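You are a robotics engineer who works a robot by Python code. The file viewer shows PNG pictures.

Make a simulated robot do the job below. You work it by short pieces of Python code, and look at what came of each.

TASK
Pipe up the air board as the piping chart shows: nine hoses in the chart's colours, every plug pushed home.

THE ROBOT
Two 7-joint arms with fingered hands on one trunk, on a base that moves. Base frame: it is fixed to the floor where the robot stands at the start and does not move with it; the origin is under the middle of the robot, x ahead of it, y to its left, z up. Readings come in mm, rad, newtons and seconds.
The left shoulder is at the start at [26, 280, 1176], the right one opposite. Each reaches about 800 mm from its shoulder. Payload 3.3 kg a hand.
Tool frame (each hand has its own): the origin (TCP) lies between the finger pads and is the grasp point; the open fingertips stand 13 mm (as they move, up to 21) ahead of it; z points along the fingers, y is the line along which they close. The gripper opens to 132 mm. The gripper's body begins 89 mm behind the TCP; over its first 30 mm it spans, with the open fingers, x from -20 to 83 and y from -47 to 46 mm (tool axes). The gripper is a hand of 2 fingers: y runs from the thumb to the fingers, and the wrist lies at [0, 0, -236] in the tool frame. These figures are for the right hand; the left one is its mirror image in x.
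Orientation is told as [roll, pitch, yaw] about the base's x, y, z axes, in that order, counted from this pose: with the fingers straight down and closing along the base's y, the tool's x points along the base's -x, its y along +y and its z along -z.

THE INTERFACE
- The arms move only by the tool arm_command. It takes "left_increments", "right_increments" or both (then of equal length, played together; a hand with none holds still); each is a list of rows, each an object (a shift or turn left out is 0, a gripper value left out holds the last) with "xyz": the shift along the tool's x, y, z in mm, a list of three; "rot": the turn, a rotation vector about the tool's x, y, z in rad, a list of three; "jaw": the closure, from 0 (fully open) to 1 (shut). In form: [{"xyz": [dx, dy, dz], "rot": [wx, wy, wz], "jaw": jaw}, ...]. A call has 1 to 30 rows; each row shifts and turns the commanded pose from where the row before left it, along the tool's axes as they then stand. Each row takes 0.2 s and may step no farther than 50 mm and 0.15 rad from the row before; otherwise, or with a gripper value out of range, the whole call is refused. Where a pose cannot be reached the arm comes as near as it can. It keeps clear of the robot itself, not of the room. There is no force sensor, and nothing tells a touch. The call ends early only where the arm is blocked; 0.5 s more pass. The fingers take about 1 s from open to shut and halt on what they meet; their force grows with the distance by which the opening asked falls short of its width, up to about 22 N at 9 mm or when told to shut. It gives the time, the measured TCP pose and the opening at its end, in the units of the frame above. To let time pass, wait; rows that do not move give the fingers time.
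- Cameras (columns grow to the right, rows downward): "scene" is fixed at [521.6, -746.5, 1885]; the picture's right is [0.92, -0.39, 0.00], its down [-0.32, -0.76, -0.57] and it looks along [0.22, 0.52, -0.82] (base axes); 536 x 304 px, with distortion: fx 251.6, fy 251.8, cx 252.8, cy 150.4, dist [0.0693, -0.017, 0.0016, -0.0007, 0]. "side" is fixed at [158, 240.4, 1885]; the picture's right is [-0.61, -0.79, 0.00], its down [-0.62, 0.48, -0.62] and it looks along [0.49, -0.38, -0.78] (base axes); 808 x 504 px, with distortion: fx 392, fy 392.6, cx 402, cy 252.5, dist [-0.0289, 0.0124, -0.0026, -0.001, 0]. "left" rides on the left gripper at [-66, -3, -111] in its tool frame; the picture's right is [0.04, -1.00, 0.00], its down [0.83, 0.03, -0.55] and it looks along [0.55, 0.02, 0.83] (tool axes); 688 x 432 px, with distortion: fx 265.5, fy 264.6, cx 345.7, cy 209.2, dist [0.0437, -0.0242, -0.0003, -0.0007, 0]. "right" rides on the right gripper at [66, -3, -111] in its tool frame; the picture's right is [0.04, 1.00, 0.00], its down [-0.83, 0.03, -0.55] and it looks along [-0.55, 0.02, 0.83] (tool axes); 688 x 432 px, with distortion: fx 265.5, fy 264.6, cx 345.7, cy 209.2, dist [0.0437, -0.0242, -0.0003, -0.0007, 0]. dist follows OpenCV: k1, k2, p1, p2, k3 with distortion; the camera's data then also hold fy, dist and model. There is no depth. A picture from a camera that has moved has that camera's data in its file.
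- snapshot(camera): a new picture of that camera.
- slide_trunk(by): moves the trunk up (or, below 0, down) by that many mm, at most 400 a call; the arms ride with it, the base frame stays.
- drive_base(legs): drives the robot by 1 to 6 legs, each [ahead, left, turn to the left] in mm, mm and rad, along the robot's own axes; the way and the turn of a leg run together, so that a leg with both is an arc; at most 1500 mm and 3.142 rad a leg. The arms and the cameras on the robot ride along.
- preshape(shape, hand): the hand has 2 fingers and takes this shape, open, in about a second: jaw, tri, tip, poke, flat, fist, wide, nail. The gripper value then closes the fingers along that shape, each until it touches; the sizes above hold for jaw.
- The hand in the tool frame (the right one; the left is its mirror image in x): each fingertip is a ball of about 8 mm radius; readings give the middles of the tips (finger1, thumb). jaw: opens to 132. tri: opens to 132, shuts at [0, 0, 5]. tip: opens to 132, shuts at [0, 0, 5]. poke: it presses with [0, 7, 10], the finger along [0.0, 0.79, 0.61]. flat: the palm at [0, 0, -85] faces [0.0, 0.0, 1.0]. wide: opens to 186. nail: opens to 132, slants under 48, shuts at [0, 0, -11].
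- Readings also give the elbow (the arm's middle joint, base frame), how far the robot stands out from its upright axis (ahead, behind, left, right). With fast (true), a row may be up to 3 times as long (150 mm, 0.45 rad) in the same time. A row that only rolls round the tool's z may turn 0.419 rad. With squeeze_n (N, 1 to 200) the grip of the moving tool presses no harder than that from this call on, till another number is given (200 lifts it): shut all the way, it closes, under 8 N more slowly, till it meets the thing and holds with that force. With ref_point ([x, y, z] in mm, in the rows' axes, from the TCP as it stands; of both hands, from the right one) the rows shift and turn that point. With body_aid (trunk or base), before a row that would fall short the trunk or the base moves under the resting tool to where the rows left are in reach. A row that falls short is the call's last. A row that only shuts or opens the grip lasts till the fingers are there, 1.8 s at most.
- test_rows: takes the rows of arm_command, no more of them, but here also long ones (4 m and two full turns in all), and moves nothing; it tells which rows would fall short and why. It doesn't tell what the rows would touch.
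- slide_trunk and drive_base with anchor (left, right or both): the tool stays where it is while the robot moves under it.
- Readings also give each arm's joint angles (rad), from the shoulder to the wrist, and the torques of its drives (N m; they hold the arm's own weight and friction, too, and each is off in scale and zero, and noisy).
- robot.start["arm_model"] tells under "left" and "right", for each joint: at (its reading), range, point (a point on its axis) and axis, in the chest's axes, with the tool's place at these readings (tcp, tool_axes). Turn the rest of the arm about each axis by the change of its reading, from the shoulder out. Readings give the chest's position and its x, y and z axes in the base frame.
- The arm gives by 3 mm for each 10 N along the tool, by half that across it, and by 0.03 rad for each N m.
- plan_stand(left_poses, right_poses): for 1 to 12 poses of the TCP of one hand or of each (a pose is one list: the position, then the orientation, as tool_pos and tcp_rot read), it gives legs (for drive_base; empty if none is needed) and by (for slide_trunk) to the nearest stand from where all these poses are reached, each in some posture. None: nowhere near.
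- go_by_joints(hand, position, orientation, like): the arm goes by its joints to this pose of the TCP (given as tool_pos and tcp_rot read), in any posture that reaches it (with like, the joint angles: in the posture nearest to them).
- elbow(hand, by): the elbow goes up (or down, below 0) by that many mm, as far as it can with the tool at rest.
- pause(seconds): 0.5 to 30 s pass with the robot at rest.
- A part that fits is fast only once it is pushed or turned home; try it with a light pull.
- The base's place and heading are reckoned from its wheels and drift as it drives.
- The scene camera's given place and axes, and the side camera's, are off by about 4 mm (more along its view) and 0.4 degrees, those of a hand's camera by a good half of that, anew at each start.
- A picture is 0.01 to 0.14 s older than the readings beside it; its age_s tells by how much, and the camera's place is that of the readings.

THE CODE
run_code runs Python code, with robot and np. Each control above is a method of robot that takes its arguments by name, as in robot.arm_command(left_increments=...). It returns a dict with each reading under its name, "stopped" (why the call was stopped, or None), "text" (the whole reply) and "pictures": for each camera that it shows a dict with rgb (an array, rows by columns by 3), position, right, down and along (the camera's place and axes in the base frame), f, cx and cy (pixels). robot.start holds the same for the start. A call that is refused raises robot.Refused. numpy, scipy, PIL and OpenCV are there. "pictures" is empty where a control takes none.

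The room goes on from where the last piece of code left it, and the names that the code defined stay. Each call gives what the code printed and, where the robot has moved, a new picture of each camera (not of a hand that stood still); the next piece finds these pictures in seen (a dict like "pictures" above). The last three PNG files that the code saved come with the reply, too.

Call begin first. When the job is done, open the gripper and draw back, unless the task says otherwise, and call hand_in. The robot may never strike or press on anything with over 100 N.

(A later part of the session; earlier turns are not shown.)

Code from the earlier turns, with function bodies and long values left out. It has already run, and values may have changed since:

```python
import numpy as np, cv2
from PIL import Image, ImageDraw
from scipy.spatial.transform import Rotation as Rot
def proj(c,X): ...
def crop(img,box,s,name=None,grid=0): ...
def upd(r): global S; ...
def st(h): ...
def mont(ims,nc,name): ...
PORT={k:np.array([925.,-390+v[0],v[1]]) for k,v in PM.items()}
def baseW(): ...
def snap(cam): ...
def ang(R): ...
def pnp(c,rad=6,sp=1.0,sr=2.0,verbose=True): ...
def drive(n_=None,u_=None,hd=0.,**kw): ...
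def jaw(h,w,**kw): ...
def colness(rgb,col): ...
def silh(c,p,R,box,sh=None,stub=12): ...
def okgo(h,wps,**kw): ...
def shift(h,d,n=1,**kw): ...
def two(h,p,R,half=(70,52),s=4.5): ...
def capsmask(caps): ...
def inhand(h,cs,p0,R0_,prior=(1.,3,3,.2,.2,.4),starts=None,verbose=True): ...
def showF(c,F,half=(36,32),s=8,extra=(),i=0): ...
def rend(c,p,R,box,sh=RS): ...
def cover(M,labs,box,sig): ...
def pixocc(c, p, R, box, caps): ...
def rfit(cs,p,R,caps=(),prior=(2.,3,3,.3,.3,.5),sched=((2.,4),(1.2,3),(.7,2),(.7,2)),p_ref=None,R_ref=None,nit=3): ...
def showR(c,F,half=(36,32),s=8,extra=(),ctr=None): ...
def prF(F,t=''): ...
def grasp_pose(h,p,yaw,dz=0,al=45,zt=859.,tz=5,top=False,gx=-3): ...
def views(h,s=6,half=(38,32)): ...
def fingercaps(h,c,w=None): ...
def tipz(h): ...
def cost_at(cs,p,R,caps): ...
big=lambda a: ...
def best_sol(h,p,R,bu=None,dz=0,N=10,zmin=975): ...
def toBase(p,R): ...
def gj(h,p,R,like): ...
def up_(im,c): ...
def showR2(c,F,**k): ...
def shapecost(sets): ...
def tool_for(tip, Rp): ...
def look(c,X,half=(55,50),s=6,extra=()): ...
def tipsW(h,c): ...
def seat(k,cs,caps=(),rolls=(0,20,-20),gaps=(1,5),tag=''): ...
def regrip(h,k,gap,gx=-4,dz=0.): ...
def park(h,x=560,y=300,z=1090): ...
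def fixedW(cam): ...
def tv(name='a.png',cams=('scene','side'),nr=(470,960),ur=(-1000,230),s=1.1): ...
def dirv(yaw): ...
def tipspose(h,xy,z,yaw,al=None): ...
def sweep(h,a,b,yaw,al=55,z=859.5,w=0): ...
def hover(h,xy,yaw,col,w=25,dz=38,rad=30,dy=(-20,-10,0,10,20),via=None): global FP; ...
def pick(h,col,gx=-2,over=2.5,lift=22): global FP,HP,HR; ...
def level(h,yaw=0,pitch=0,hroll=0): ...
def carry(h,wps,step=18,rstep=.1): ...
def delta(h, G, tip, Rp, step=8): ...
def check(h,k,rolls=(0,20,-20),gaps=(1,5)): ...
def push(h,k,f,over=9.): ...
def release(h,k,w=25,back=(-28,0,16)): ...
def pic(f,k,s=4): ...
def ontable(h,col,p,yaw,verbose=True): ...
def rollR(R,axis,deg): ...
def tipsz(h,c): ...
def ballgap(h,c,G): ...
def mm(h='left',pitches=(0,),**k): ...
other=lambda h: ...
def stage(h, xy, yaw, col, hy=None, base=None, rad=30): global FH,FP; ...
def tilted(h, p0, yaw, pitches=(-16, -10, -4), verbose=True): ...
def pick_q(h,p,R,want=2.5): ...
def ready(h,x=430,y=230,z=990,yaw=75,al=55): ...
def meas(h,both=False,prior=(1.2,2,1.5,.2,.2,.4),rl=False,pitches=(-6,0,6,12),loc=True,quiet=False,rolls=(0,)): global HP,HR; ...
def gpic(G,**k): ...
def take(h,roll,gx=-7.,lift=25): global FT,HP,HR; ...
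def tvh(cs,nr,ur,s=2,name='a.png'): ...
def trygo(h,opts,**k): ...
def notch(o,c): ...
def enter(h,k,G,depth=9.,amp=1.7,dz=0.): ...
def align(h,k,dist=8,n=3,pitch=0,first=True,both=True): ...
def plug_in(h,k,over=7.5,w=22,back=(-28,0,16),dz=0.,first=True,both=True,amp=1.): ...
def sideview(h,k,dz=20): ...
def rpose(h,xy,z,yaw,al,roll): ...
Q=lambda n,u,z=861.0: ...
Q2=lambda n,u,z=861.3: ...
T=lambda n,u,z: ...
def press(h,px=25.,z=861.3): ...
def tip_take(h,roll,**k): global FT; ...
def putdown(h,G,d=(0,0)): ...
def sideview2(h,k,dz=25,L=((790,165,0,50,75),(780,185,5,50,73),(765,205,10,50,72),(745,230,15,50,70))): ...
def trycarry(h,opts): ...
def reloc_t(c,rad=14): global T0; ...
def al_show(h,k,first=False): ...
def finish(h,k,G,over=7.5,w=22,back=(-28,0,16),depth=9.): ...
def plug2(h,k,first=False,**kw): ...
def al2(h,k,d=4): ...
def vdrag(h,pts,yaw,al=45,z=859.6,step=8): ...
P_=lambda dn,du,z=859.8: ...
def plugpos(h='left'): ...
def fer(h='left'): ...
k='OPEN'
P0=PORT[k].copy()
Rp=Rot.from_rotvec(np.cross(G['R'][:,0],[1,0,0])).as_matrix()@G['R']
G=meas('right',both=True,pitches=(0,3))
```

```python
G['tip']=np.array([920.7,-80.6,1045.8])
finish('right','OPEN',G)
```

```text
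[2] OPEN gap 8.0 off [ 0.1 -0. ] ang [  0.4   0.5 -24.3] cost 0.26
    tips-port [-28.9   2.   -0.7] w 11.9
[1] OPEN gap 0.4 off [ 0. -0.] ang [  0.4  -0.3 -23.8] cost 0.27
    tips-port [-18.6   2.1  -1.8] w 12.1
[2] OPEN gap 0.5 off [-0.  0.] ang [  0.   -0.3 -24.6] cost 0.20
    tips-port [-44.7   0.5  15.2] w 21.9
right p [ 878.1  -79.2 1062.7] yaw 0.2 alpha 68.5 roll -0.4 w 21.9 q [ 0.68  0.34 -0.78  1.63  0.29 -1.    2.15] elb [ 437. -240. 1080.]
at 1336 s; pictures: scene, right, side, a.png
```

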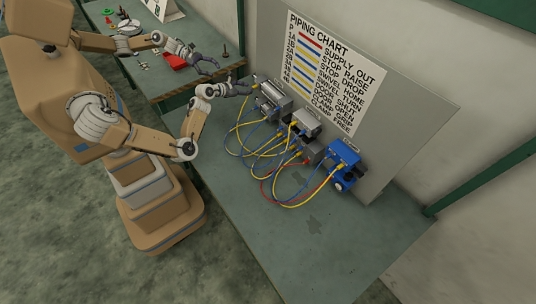

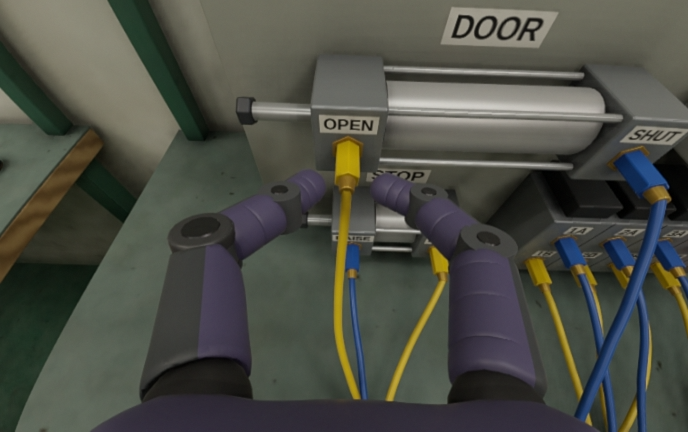

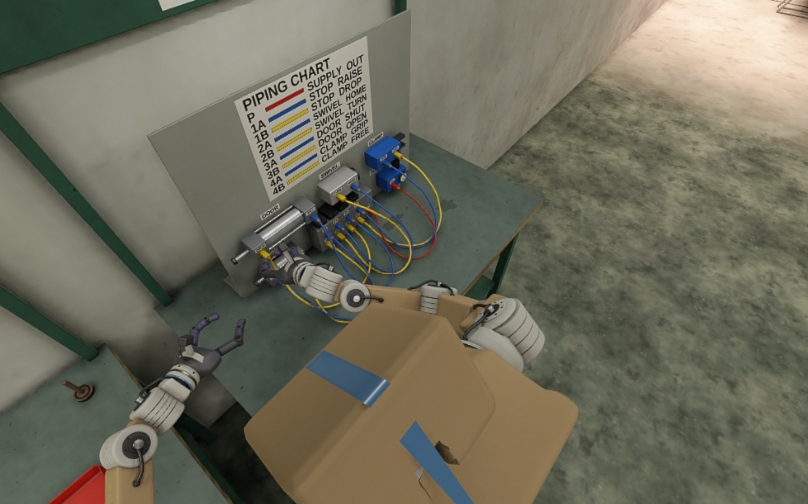

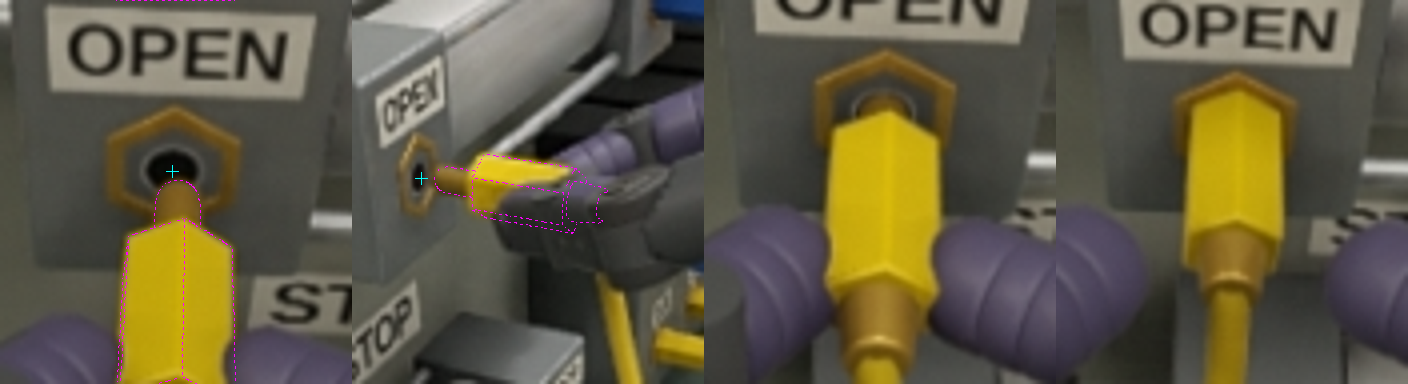

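```python
shift('right',[-30,0,40],2)
VIEWS=[]
def grab():
    for h in('left','right'):
        c=pnp(snap(h),10,4,4,False);c['caps']=fingercaps(h,c);VIEWS.append(c);print(h,c['position'].round(0),c.get('ks'))
grab()
b=baseW()
trygo('right',[[tipspose('right',(n_,b[1]-du),z_,y_,a_)] for n_,du,z_,y_,a_ in [(800,170,1100,40,62),(810,170,1100,40,66),(800,200,1100,50,66)]]);jaw('right',80)
trygo('left',[[tipspose('left',(n_,b[1]+du),z_,-y_,a_)] for n_,du,z_,y_,a_ in [(800,120,1100,45,62),(810,120,1100,45,66),(800,100,1100,50,70)]]);jaw('left',80)
st('left');st('right')
for u in(-60,-240,-420,-600):
    drive(228,u);grab()
```

```text
left [ 757.  189. 1166.] None
right [ 763.  -78. 1203.] ['open', 'shut']
left p [ 796.4  239.1 1100. ] yaw -45.6 alpha 61.9 roll -0.5 w 78.6 q [ 0.93  0.62 -0.67  1.73 -0.94 -0.37  2.84] elb [ 455.  556. 1155.]
right p [ 798.4  -56.3 1102.6] yaw 40.1 alpha 61.9 roll -0.1 w 78.2 q [ 0.72  0.29  0.04  1.7  -1.44 -0.67  2.61] elb [ 451. -247. 1092.]
base [231.23 -60.1    0.  ]
left [ 742.  116. 1210.] ['open']
right [ 739. -269. 1212.] ['open', 'shut', 'turn']
base [ 225.17 -244.57    0.01]
left [ 738.  -69. 1211.] ['open', 'shut']
right [ 735. -453. 1211.] ['shut', 'turn', 'home', 'out', 'p', '2a', '3a']
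base [ 229.26 -417.91    0.  ]
left [ 741. -245. 1211.] ['shut', 'turn', 'home', 'raise', '2a', '3a']
right [ 736. -630. 1211.] ['home', 'grip', 'free', 'p', '4a']
base [ 227.88 -606.67   -0.01]
left [ 739. -428. 1211.] ['turn', 'home', 'grip', 'free', 'p', '1a']
right [ 735. -814. 1211.] ['grip', 'free']
at 1350 s; pictures: scene, right, left, side
```

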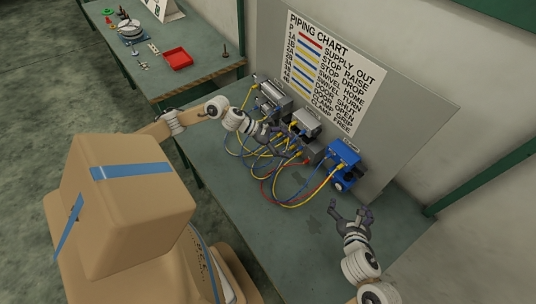

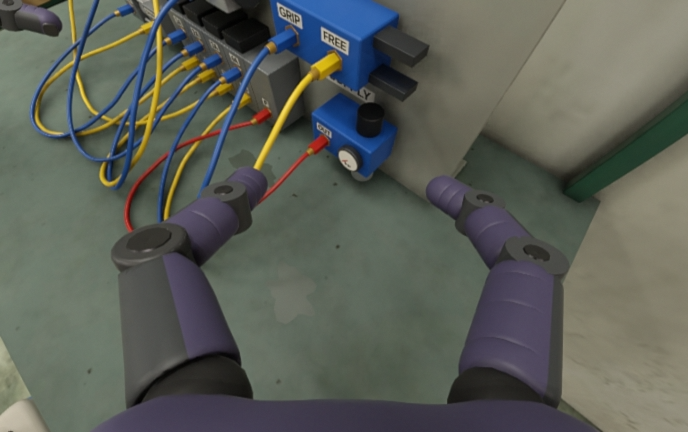

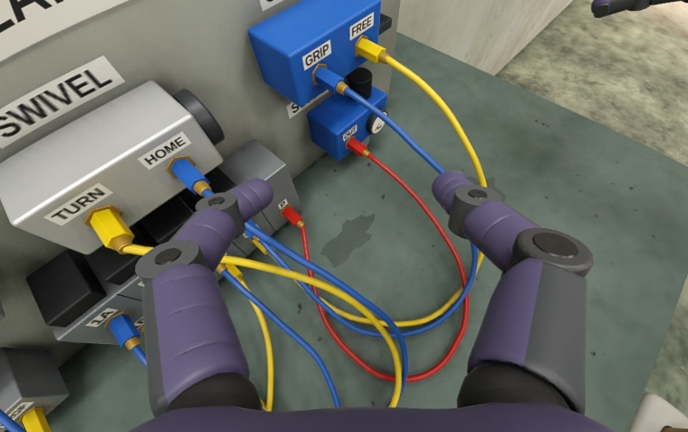

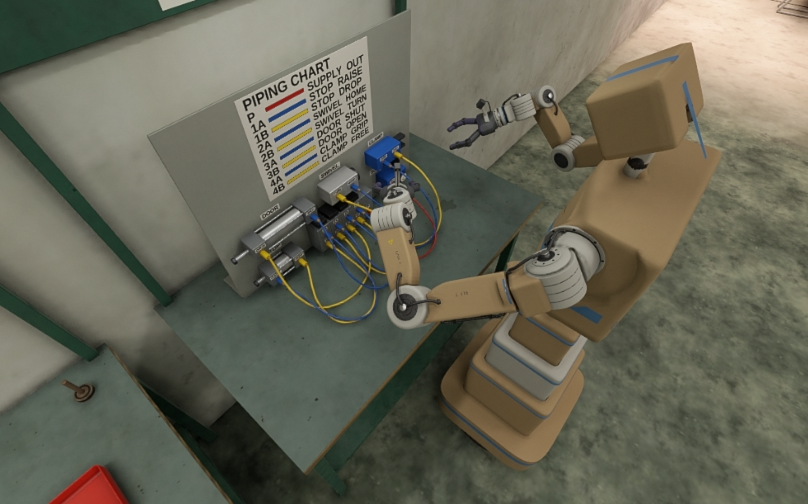

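```python
import io,contextlib
WANT={'P':'r','OUT':'r','1A':'b','RAISE':'b','1B':'y','DROP':'y','2A':'b','HOME':'b','2B':'y','TURN':'y','3A':'b','SHUT':'b','3B':'y','OPEN':'y','4A':'b','GRIP':'b','4B':'y','FREE':'y'}
def visible(c,k):
    X=PORT[k]+np.array([[-4,0,5],[-12,0,5],[-20,0,5]]);
    if ((X-c['position'])@c['along']).min()<40: return 0
    uv=proj(c,X)
    if (uv<25).any() or (uv[:,0]>663).any() or (uv[:,1]>400).any(): return 0
    M=colness(c['rgb'],WANT[k]);return float(np.mean([M[int(round(q[1])),int(round(q[0]))] for q in uv]))
def audit(views,keys,s=5):
    ims=[]
    for k in keys:
        L=[]
        for c in views:
            if c['np']>=1 and visible(c,k)>.6:
                with contextlib.redirect_stdout(io.StringIO()):
                    try: f=seat(k,[c],c['caps'],rolls=(0,20,-20),gaps=(.5,3))
                    except Exception as e: continue
                L.append((np.linalg.norm(PORT[k]-c['position']),f['gap'],f['cost'],c))
        L.sort(key=lambda t:t[0]*(1+t[2]))
        print(k,WANT[k],[(int(d),round(float(g),1),round(float(co),2)) for d,g,co,c in L])
        if L:
            d,g,co,c=L[0];hf=int(round(26*265/d/1.0))+6;im=look(c,PORT[k]-[12,0,0],half=(hf,hf),s=6).resize((230,230));ImageDraw.Draw(im).text((4,4),k,fill=(255,0,255));ims.append(im)
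    mont(ims,6,'a.png')
audit(VIEWS,list(WANT))
```

```text
P r [(375, -2.0, 0.2), (375, -1.3, 0.22), (398, -1.4, 0.18), (493, -0.4, 0.19), (443, -1.2, 0.47), (709, -0.4, 0.7)]
OUT r [(347, -1.2, 0.22), (397, -1.0, 0.21), (385, -1.4, 0.26), (394, -1.1, 0.3), (508, -0.8, 0.3), (650, -1.7, 0.44)]
1A b [(332, -0.0, 0.22), (355, 0.3, 0.16), (369, 0.7, 0.14), (378, 0.5, 0.18), (332, 0.3, 0.41), (400, 0.3, 0.33), (472, 7.1, 0.5), (525, 0.3, 0.36), (616, 1.0, 0.25)]
RAISE b [(335, 0.0, 0.27), (384, 0.4, 0.18), (397, 0.5, 0.15), (407, 0.6, 0.19), (354, 0.8, 0.45), (508, 0.8, 0.2), (646, -0.1, 0.32)]
1B y [(405, 0.6, 0.18), (372, 1.2, 0.62), (434, 0.7, 0.42), (551, 0.8, 0.39), (639, 1.3, 0.33)]
DROP y [(350, 0.7, 0.18), (365, 0.4, 0.18), (371, 0.1, 0.33), (448, 0.6, 0.28), (459, 0.5, 0.33), (573, 0.7, 0.3)]
2A b [(351, 0.7, 0.17), (342, 0.5, 0.23), (407, 0.6, 0.52), (439, 0.3, 0.47), (429, 0.5, 0.71), (563, 0.7, 0.39), (577, 2.2, 0.38)]
HOME b [(253, -0.0, 0.16), (248, 0.1, 0.2), (321, 0.1, 0.23), (308, -0.2, 0.3)]
2B y [(389, 0.3, 0.17), (379, 1.3, 0.34), (381, 0.3, 0.33), (440, 1.1, 0.55), (471, 0.3, 0.55), (601, 1.5, 0.28), (587, 1.4, 0.55), (461, 0.5, 0.98)]
TURN y [(254, 0.3, 0.16), (269, 0.3, 0.16), (265, 0.1, 0.26), (276, -0.3, 0.42)]
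3A b [(359, 0.6, 0.18), (409, 0.4, 0.21), (440, 0.7, 0.18), (338, 0.5, 0.81), (461, 0.9, 0.37), (538, 1.0, 0.27), (602, 0.7, 0.49)]
SHUT b [(249, 0.0, 0.12), (247, 0.1, 0.2), (290, 0.1, 0.14), (317, 0.5, 0.24), (314, 0.4, 0.31)]
3B y [(396, -0.1, 0.32), (443, 0.2, 0.3), (372, 6.9, 0.77), (378, 2.5, 0.75), (626, -0.9, 0.56)]
OPEN y [(225, 0.4, 0.19), (249, 0.5, 0.3), (313, 0.2, 0.22), (314, 0.1, 0.39)]
4A b [(333, -0.4, 0.26), (381, 0.6, 0.19), (371, 0.6, 0.22), (383, 0.6, 0.18), (501, 0.9, 0.26), (495, 0.2, 0.38)]
GRIP b [(256, 0.4, 0.11), (291, 0.7, 0.19), (343, 0.5, 0.16)]
4B y [(419, 0.1, 0.23), (416, -0.0, 0.29), (665, -1.1, 0.92)]
FREE y [(251, 0.4, 0.24), (305, -1.3, 0.32), (326, -1.0, 0.39)]
at 1350 s; pictures: a.png
```

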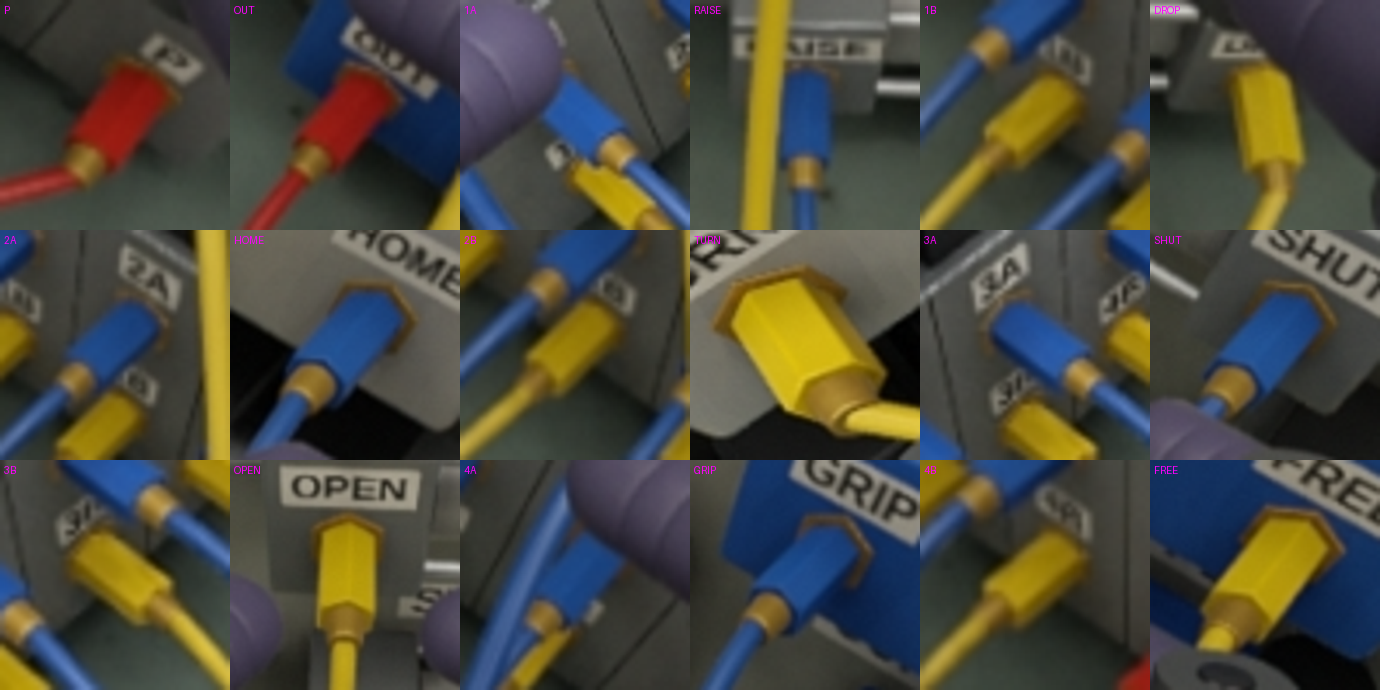

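```python
ready('right',400,270,1140); ready('left',400,270,1140)
jaw('left',132);jaw('right',132)
drive(20,-380)
upd(robot.pause(seconds=3))
cs_=robot.snapshot(camera='side')['pictures']['side'];cc_=robot.snapshot(camera='scene')['pictures']['scene']
mont([crop(cs_['rgb'],(220,25,460,345),3),crop(cc_['rgb'],(200,0,400,213),4.5)],2,'a.png')
tv(name='b.png',nr=(600,1000),ur=(-800,50),s=1.6)
st('left');st('right')
```

```text
right p [ 628.7 -877.1 1140.2] yaw 74.8 alpha 55.0 roll 0.2 w 78.3 q [ 1.3   1.31 -1.03  1.85 -1.06  0.62  2.62] elb [  337. -1154.  1274.]
left p [ 627.5 -337.  1138.4] yaw -74.7 alpha 55.1 roll -0.1 w 78.6 q [ 0.99  1.2  -0.58  1.83 -1.27  0.53  2.58] elb [ 353.  -55. 1239.]
base [  13.35 -377.56    0.01]
left p [ 408.9 -107.3 1136.2] yaw -74.4 alpha 54.9 roll -0.3 w 131.4 q [ 0.99  1.19 -0.58  1.83 -1.27  0.53  2.57] elb [ 128.  169. 1238.]
right p [ 415.4 -647.8 1140.8] yaw 75.6 alpha 55.0 roll 0.0 w 129.5 q [ 1.3   1.3  -1.03  1.84 -1.06  0.62  2.62] elb [ 127. -932. 1274.]
at 1362 s; pictures: scene, right, left, side, a.png, b.png
```

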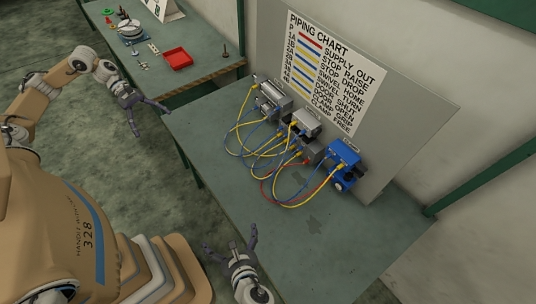

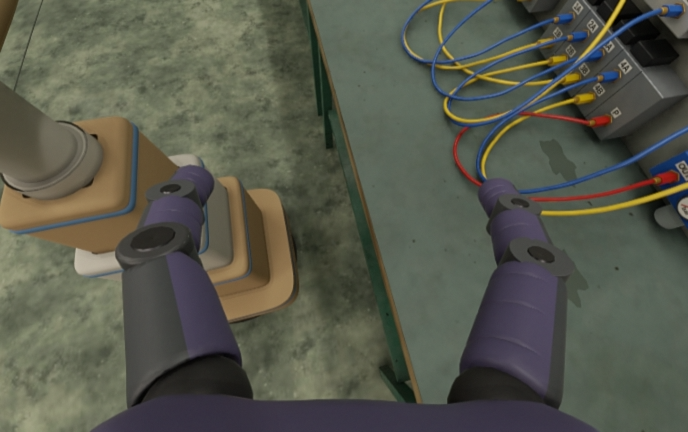

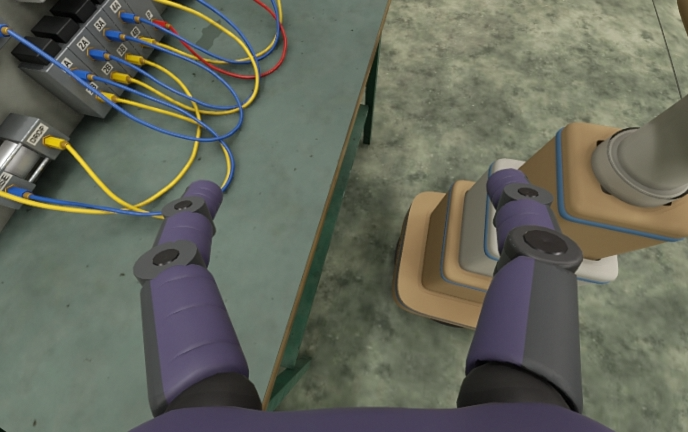

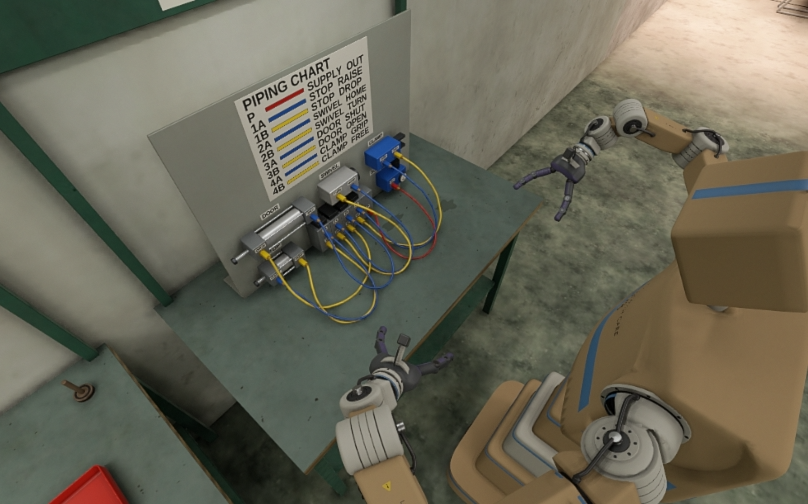

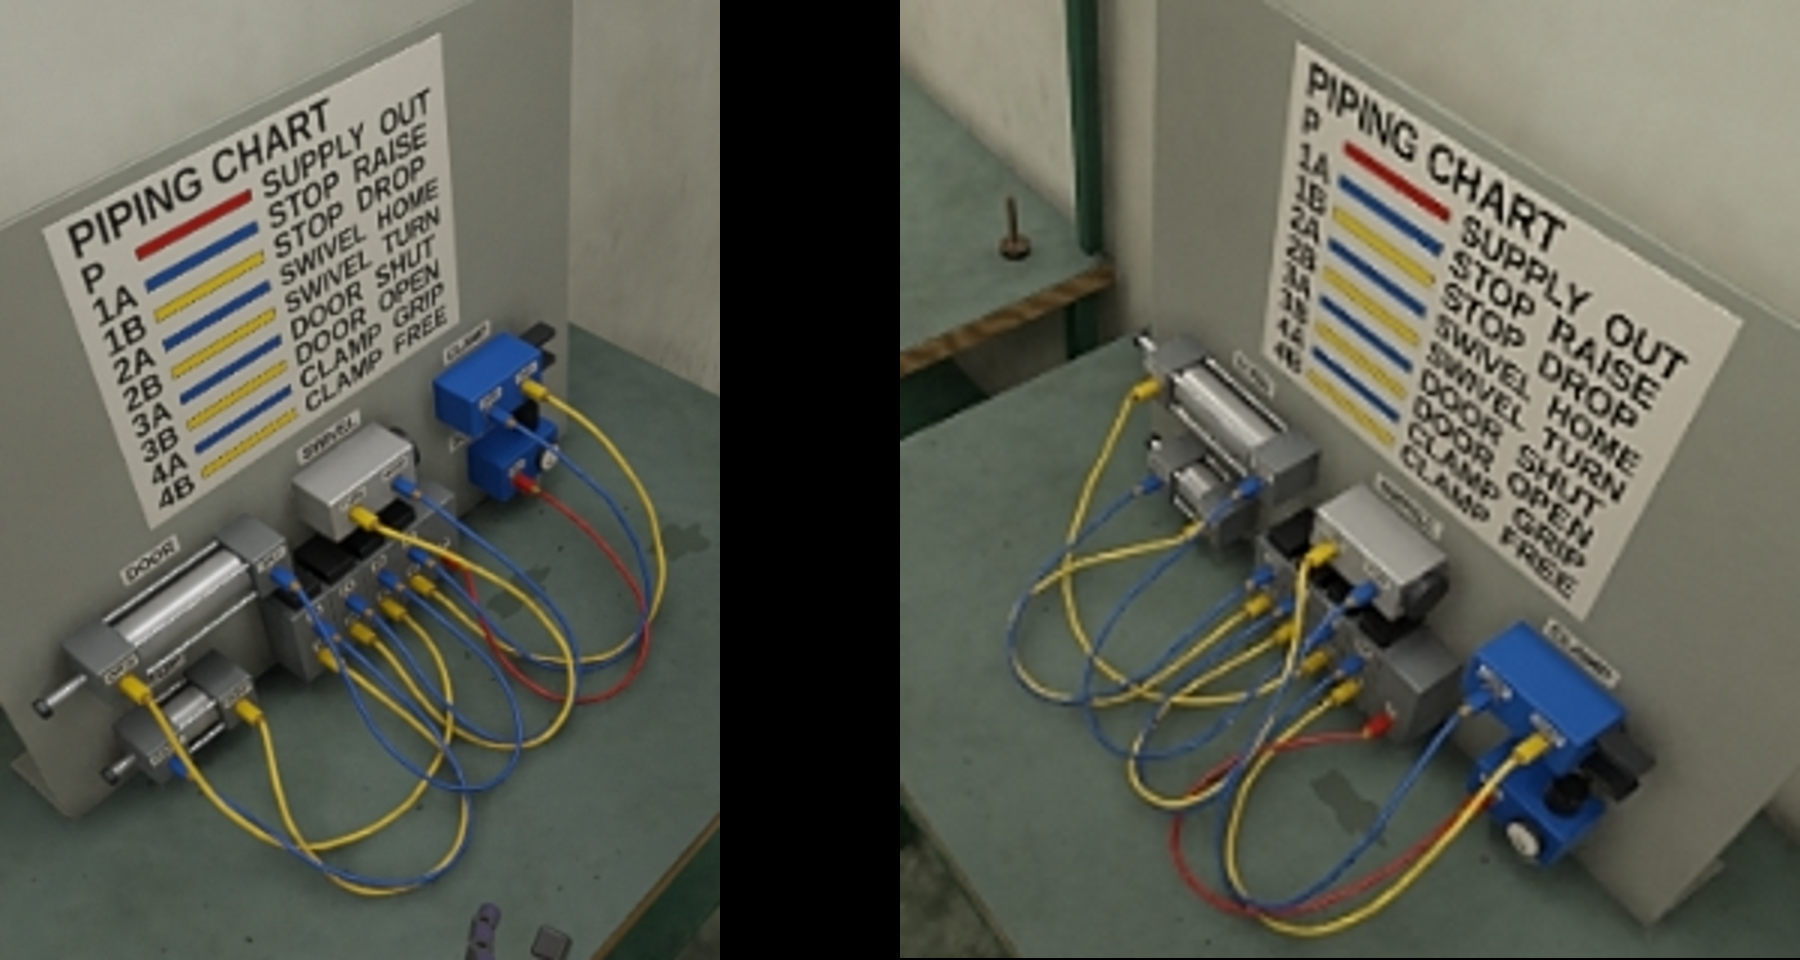

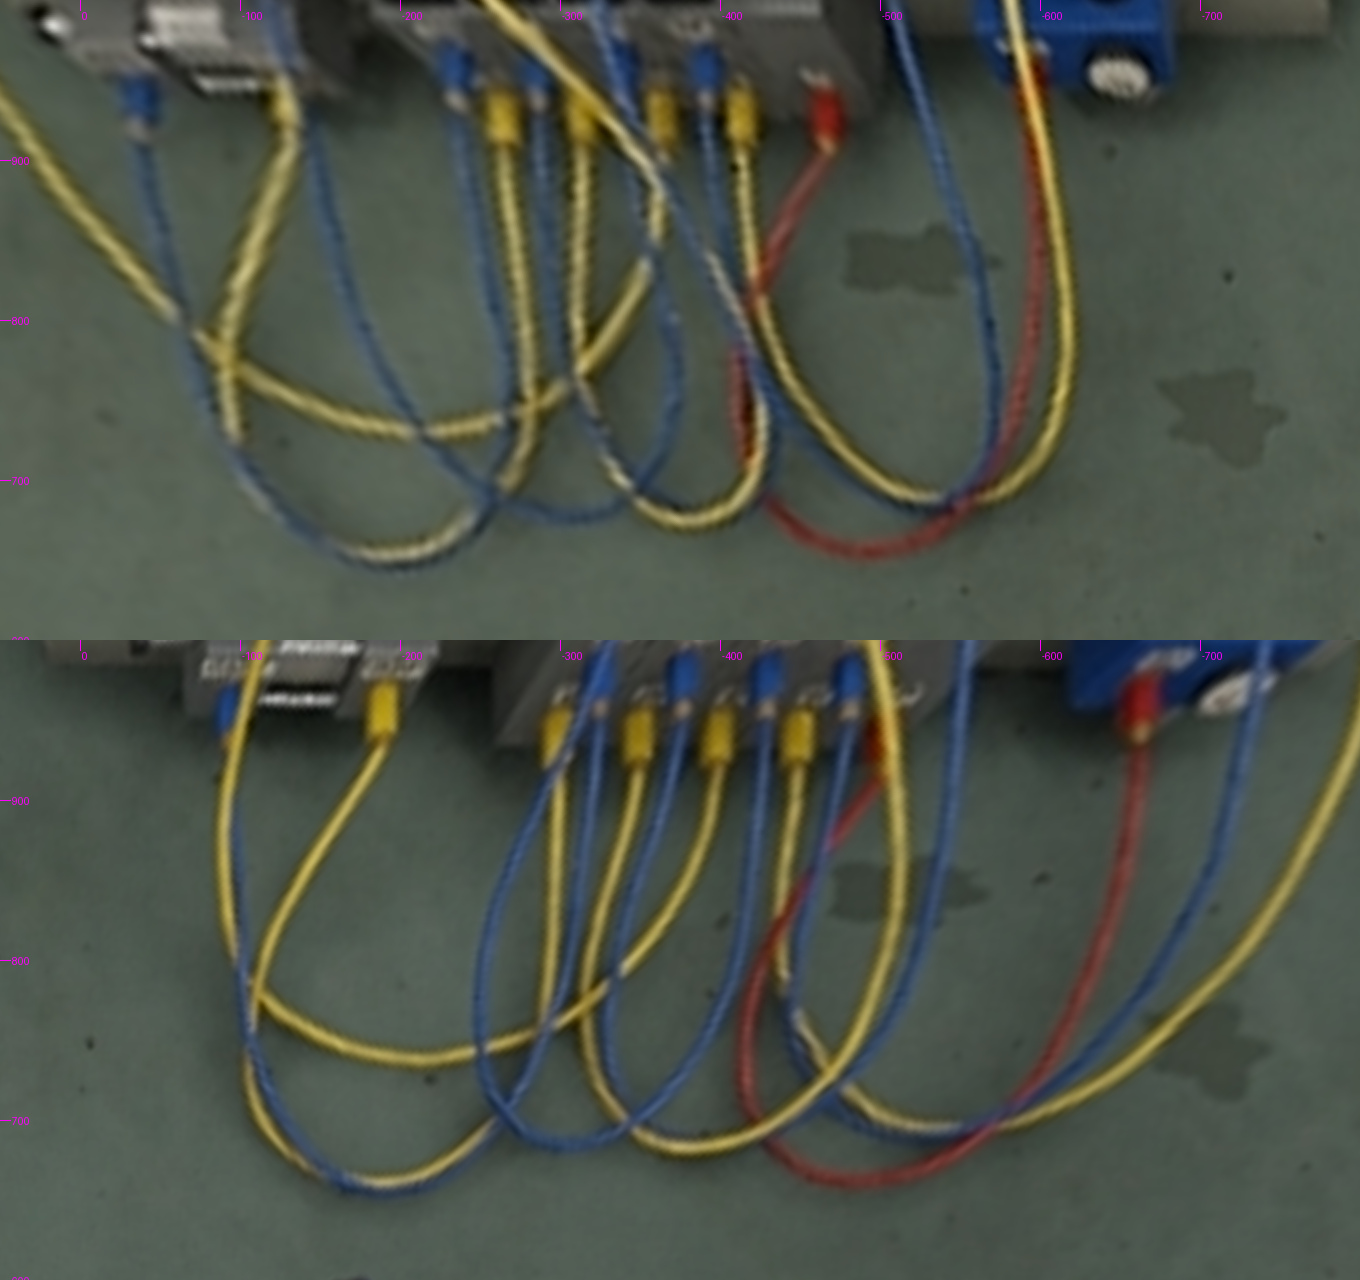

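Request:
hand_in()

```text
Handed in.
```

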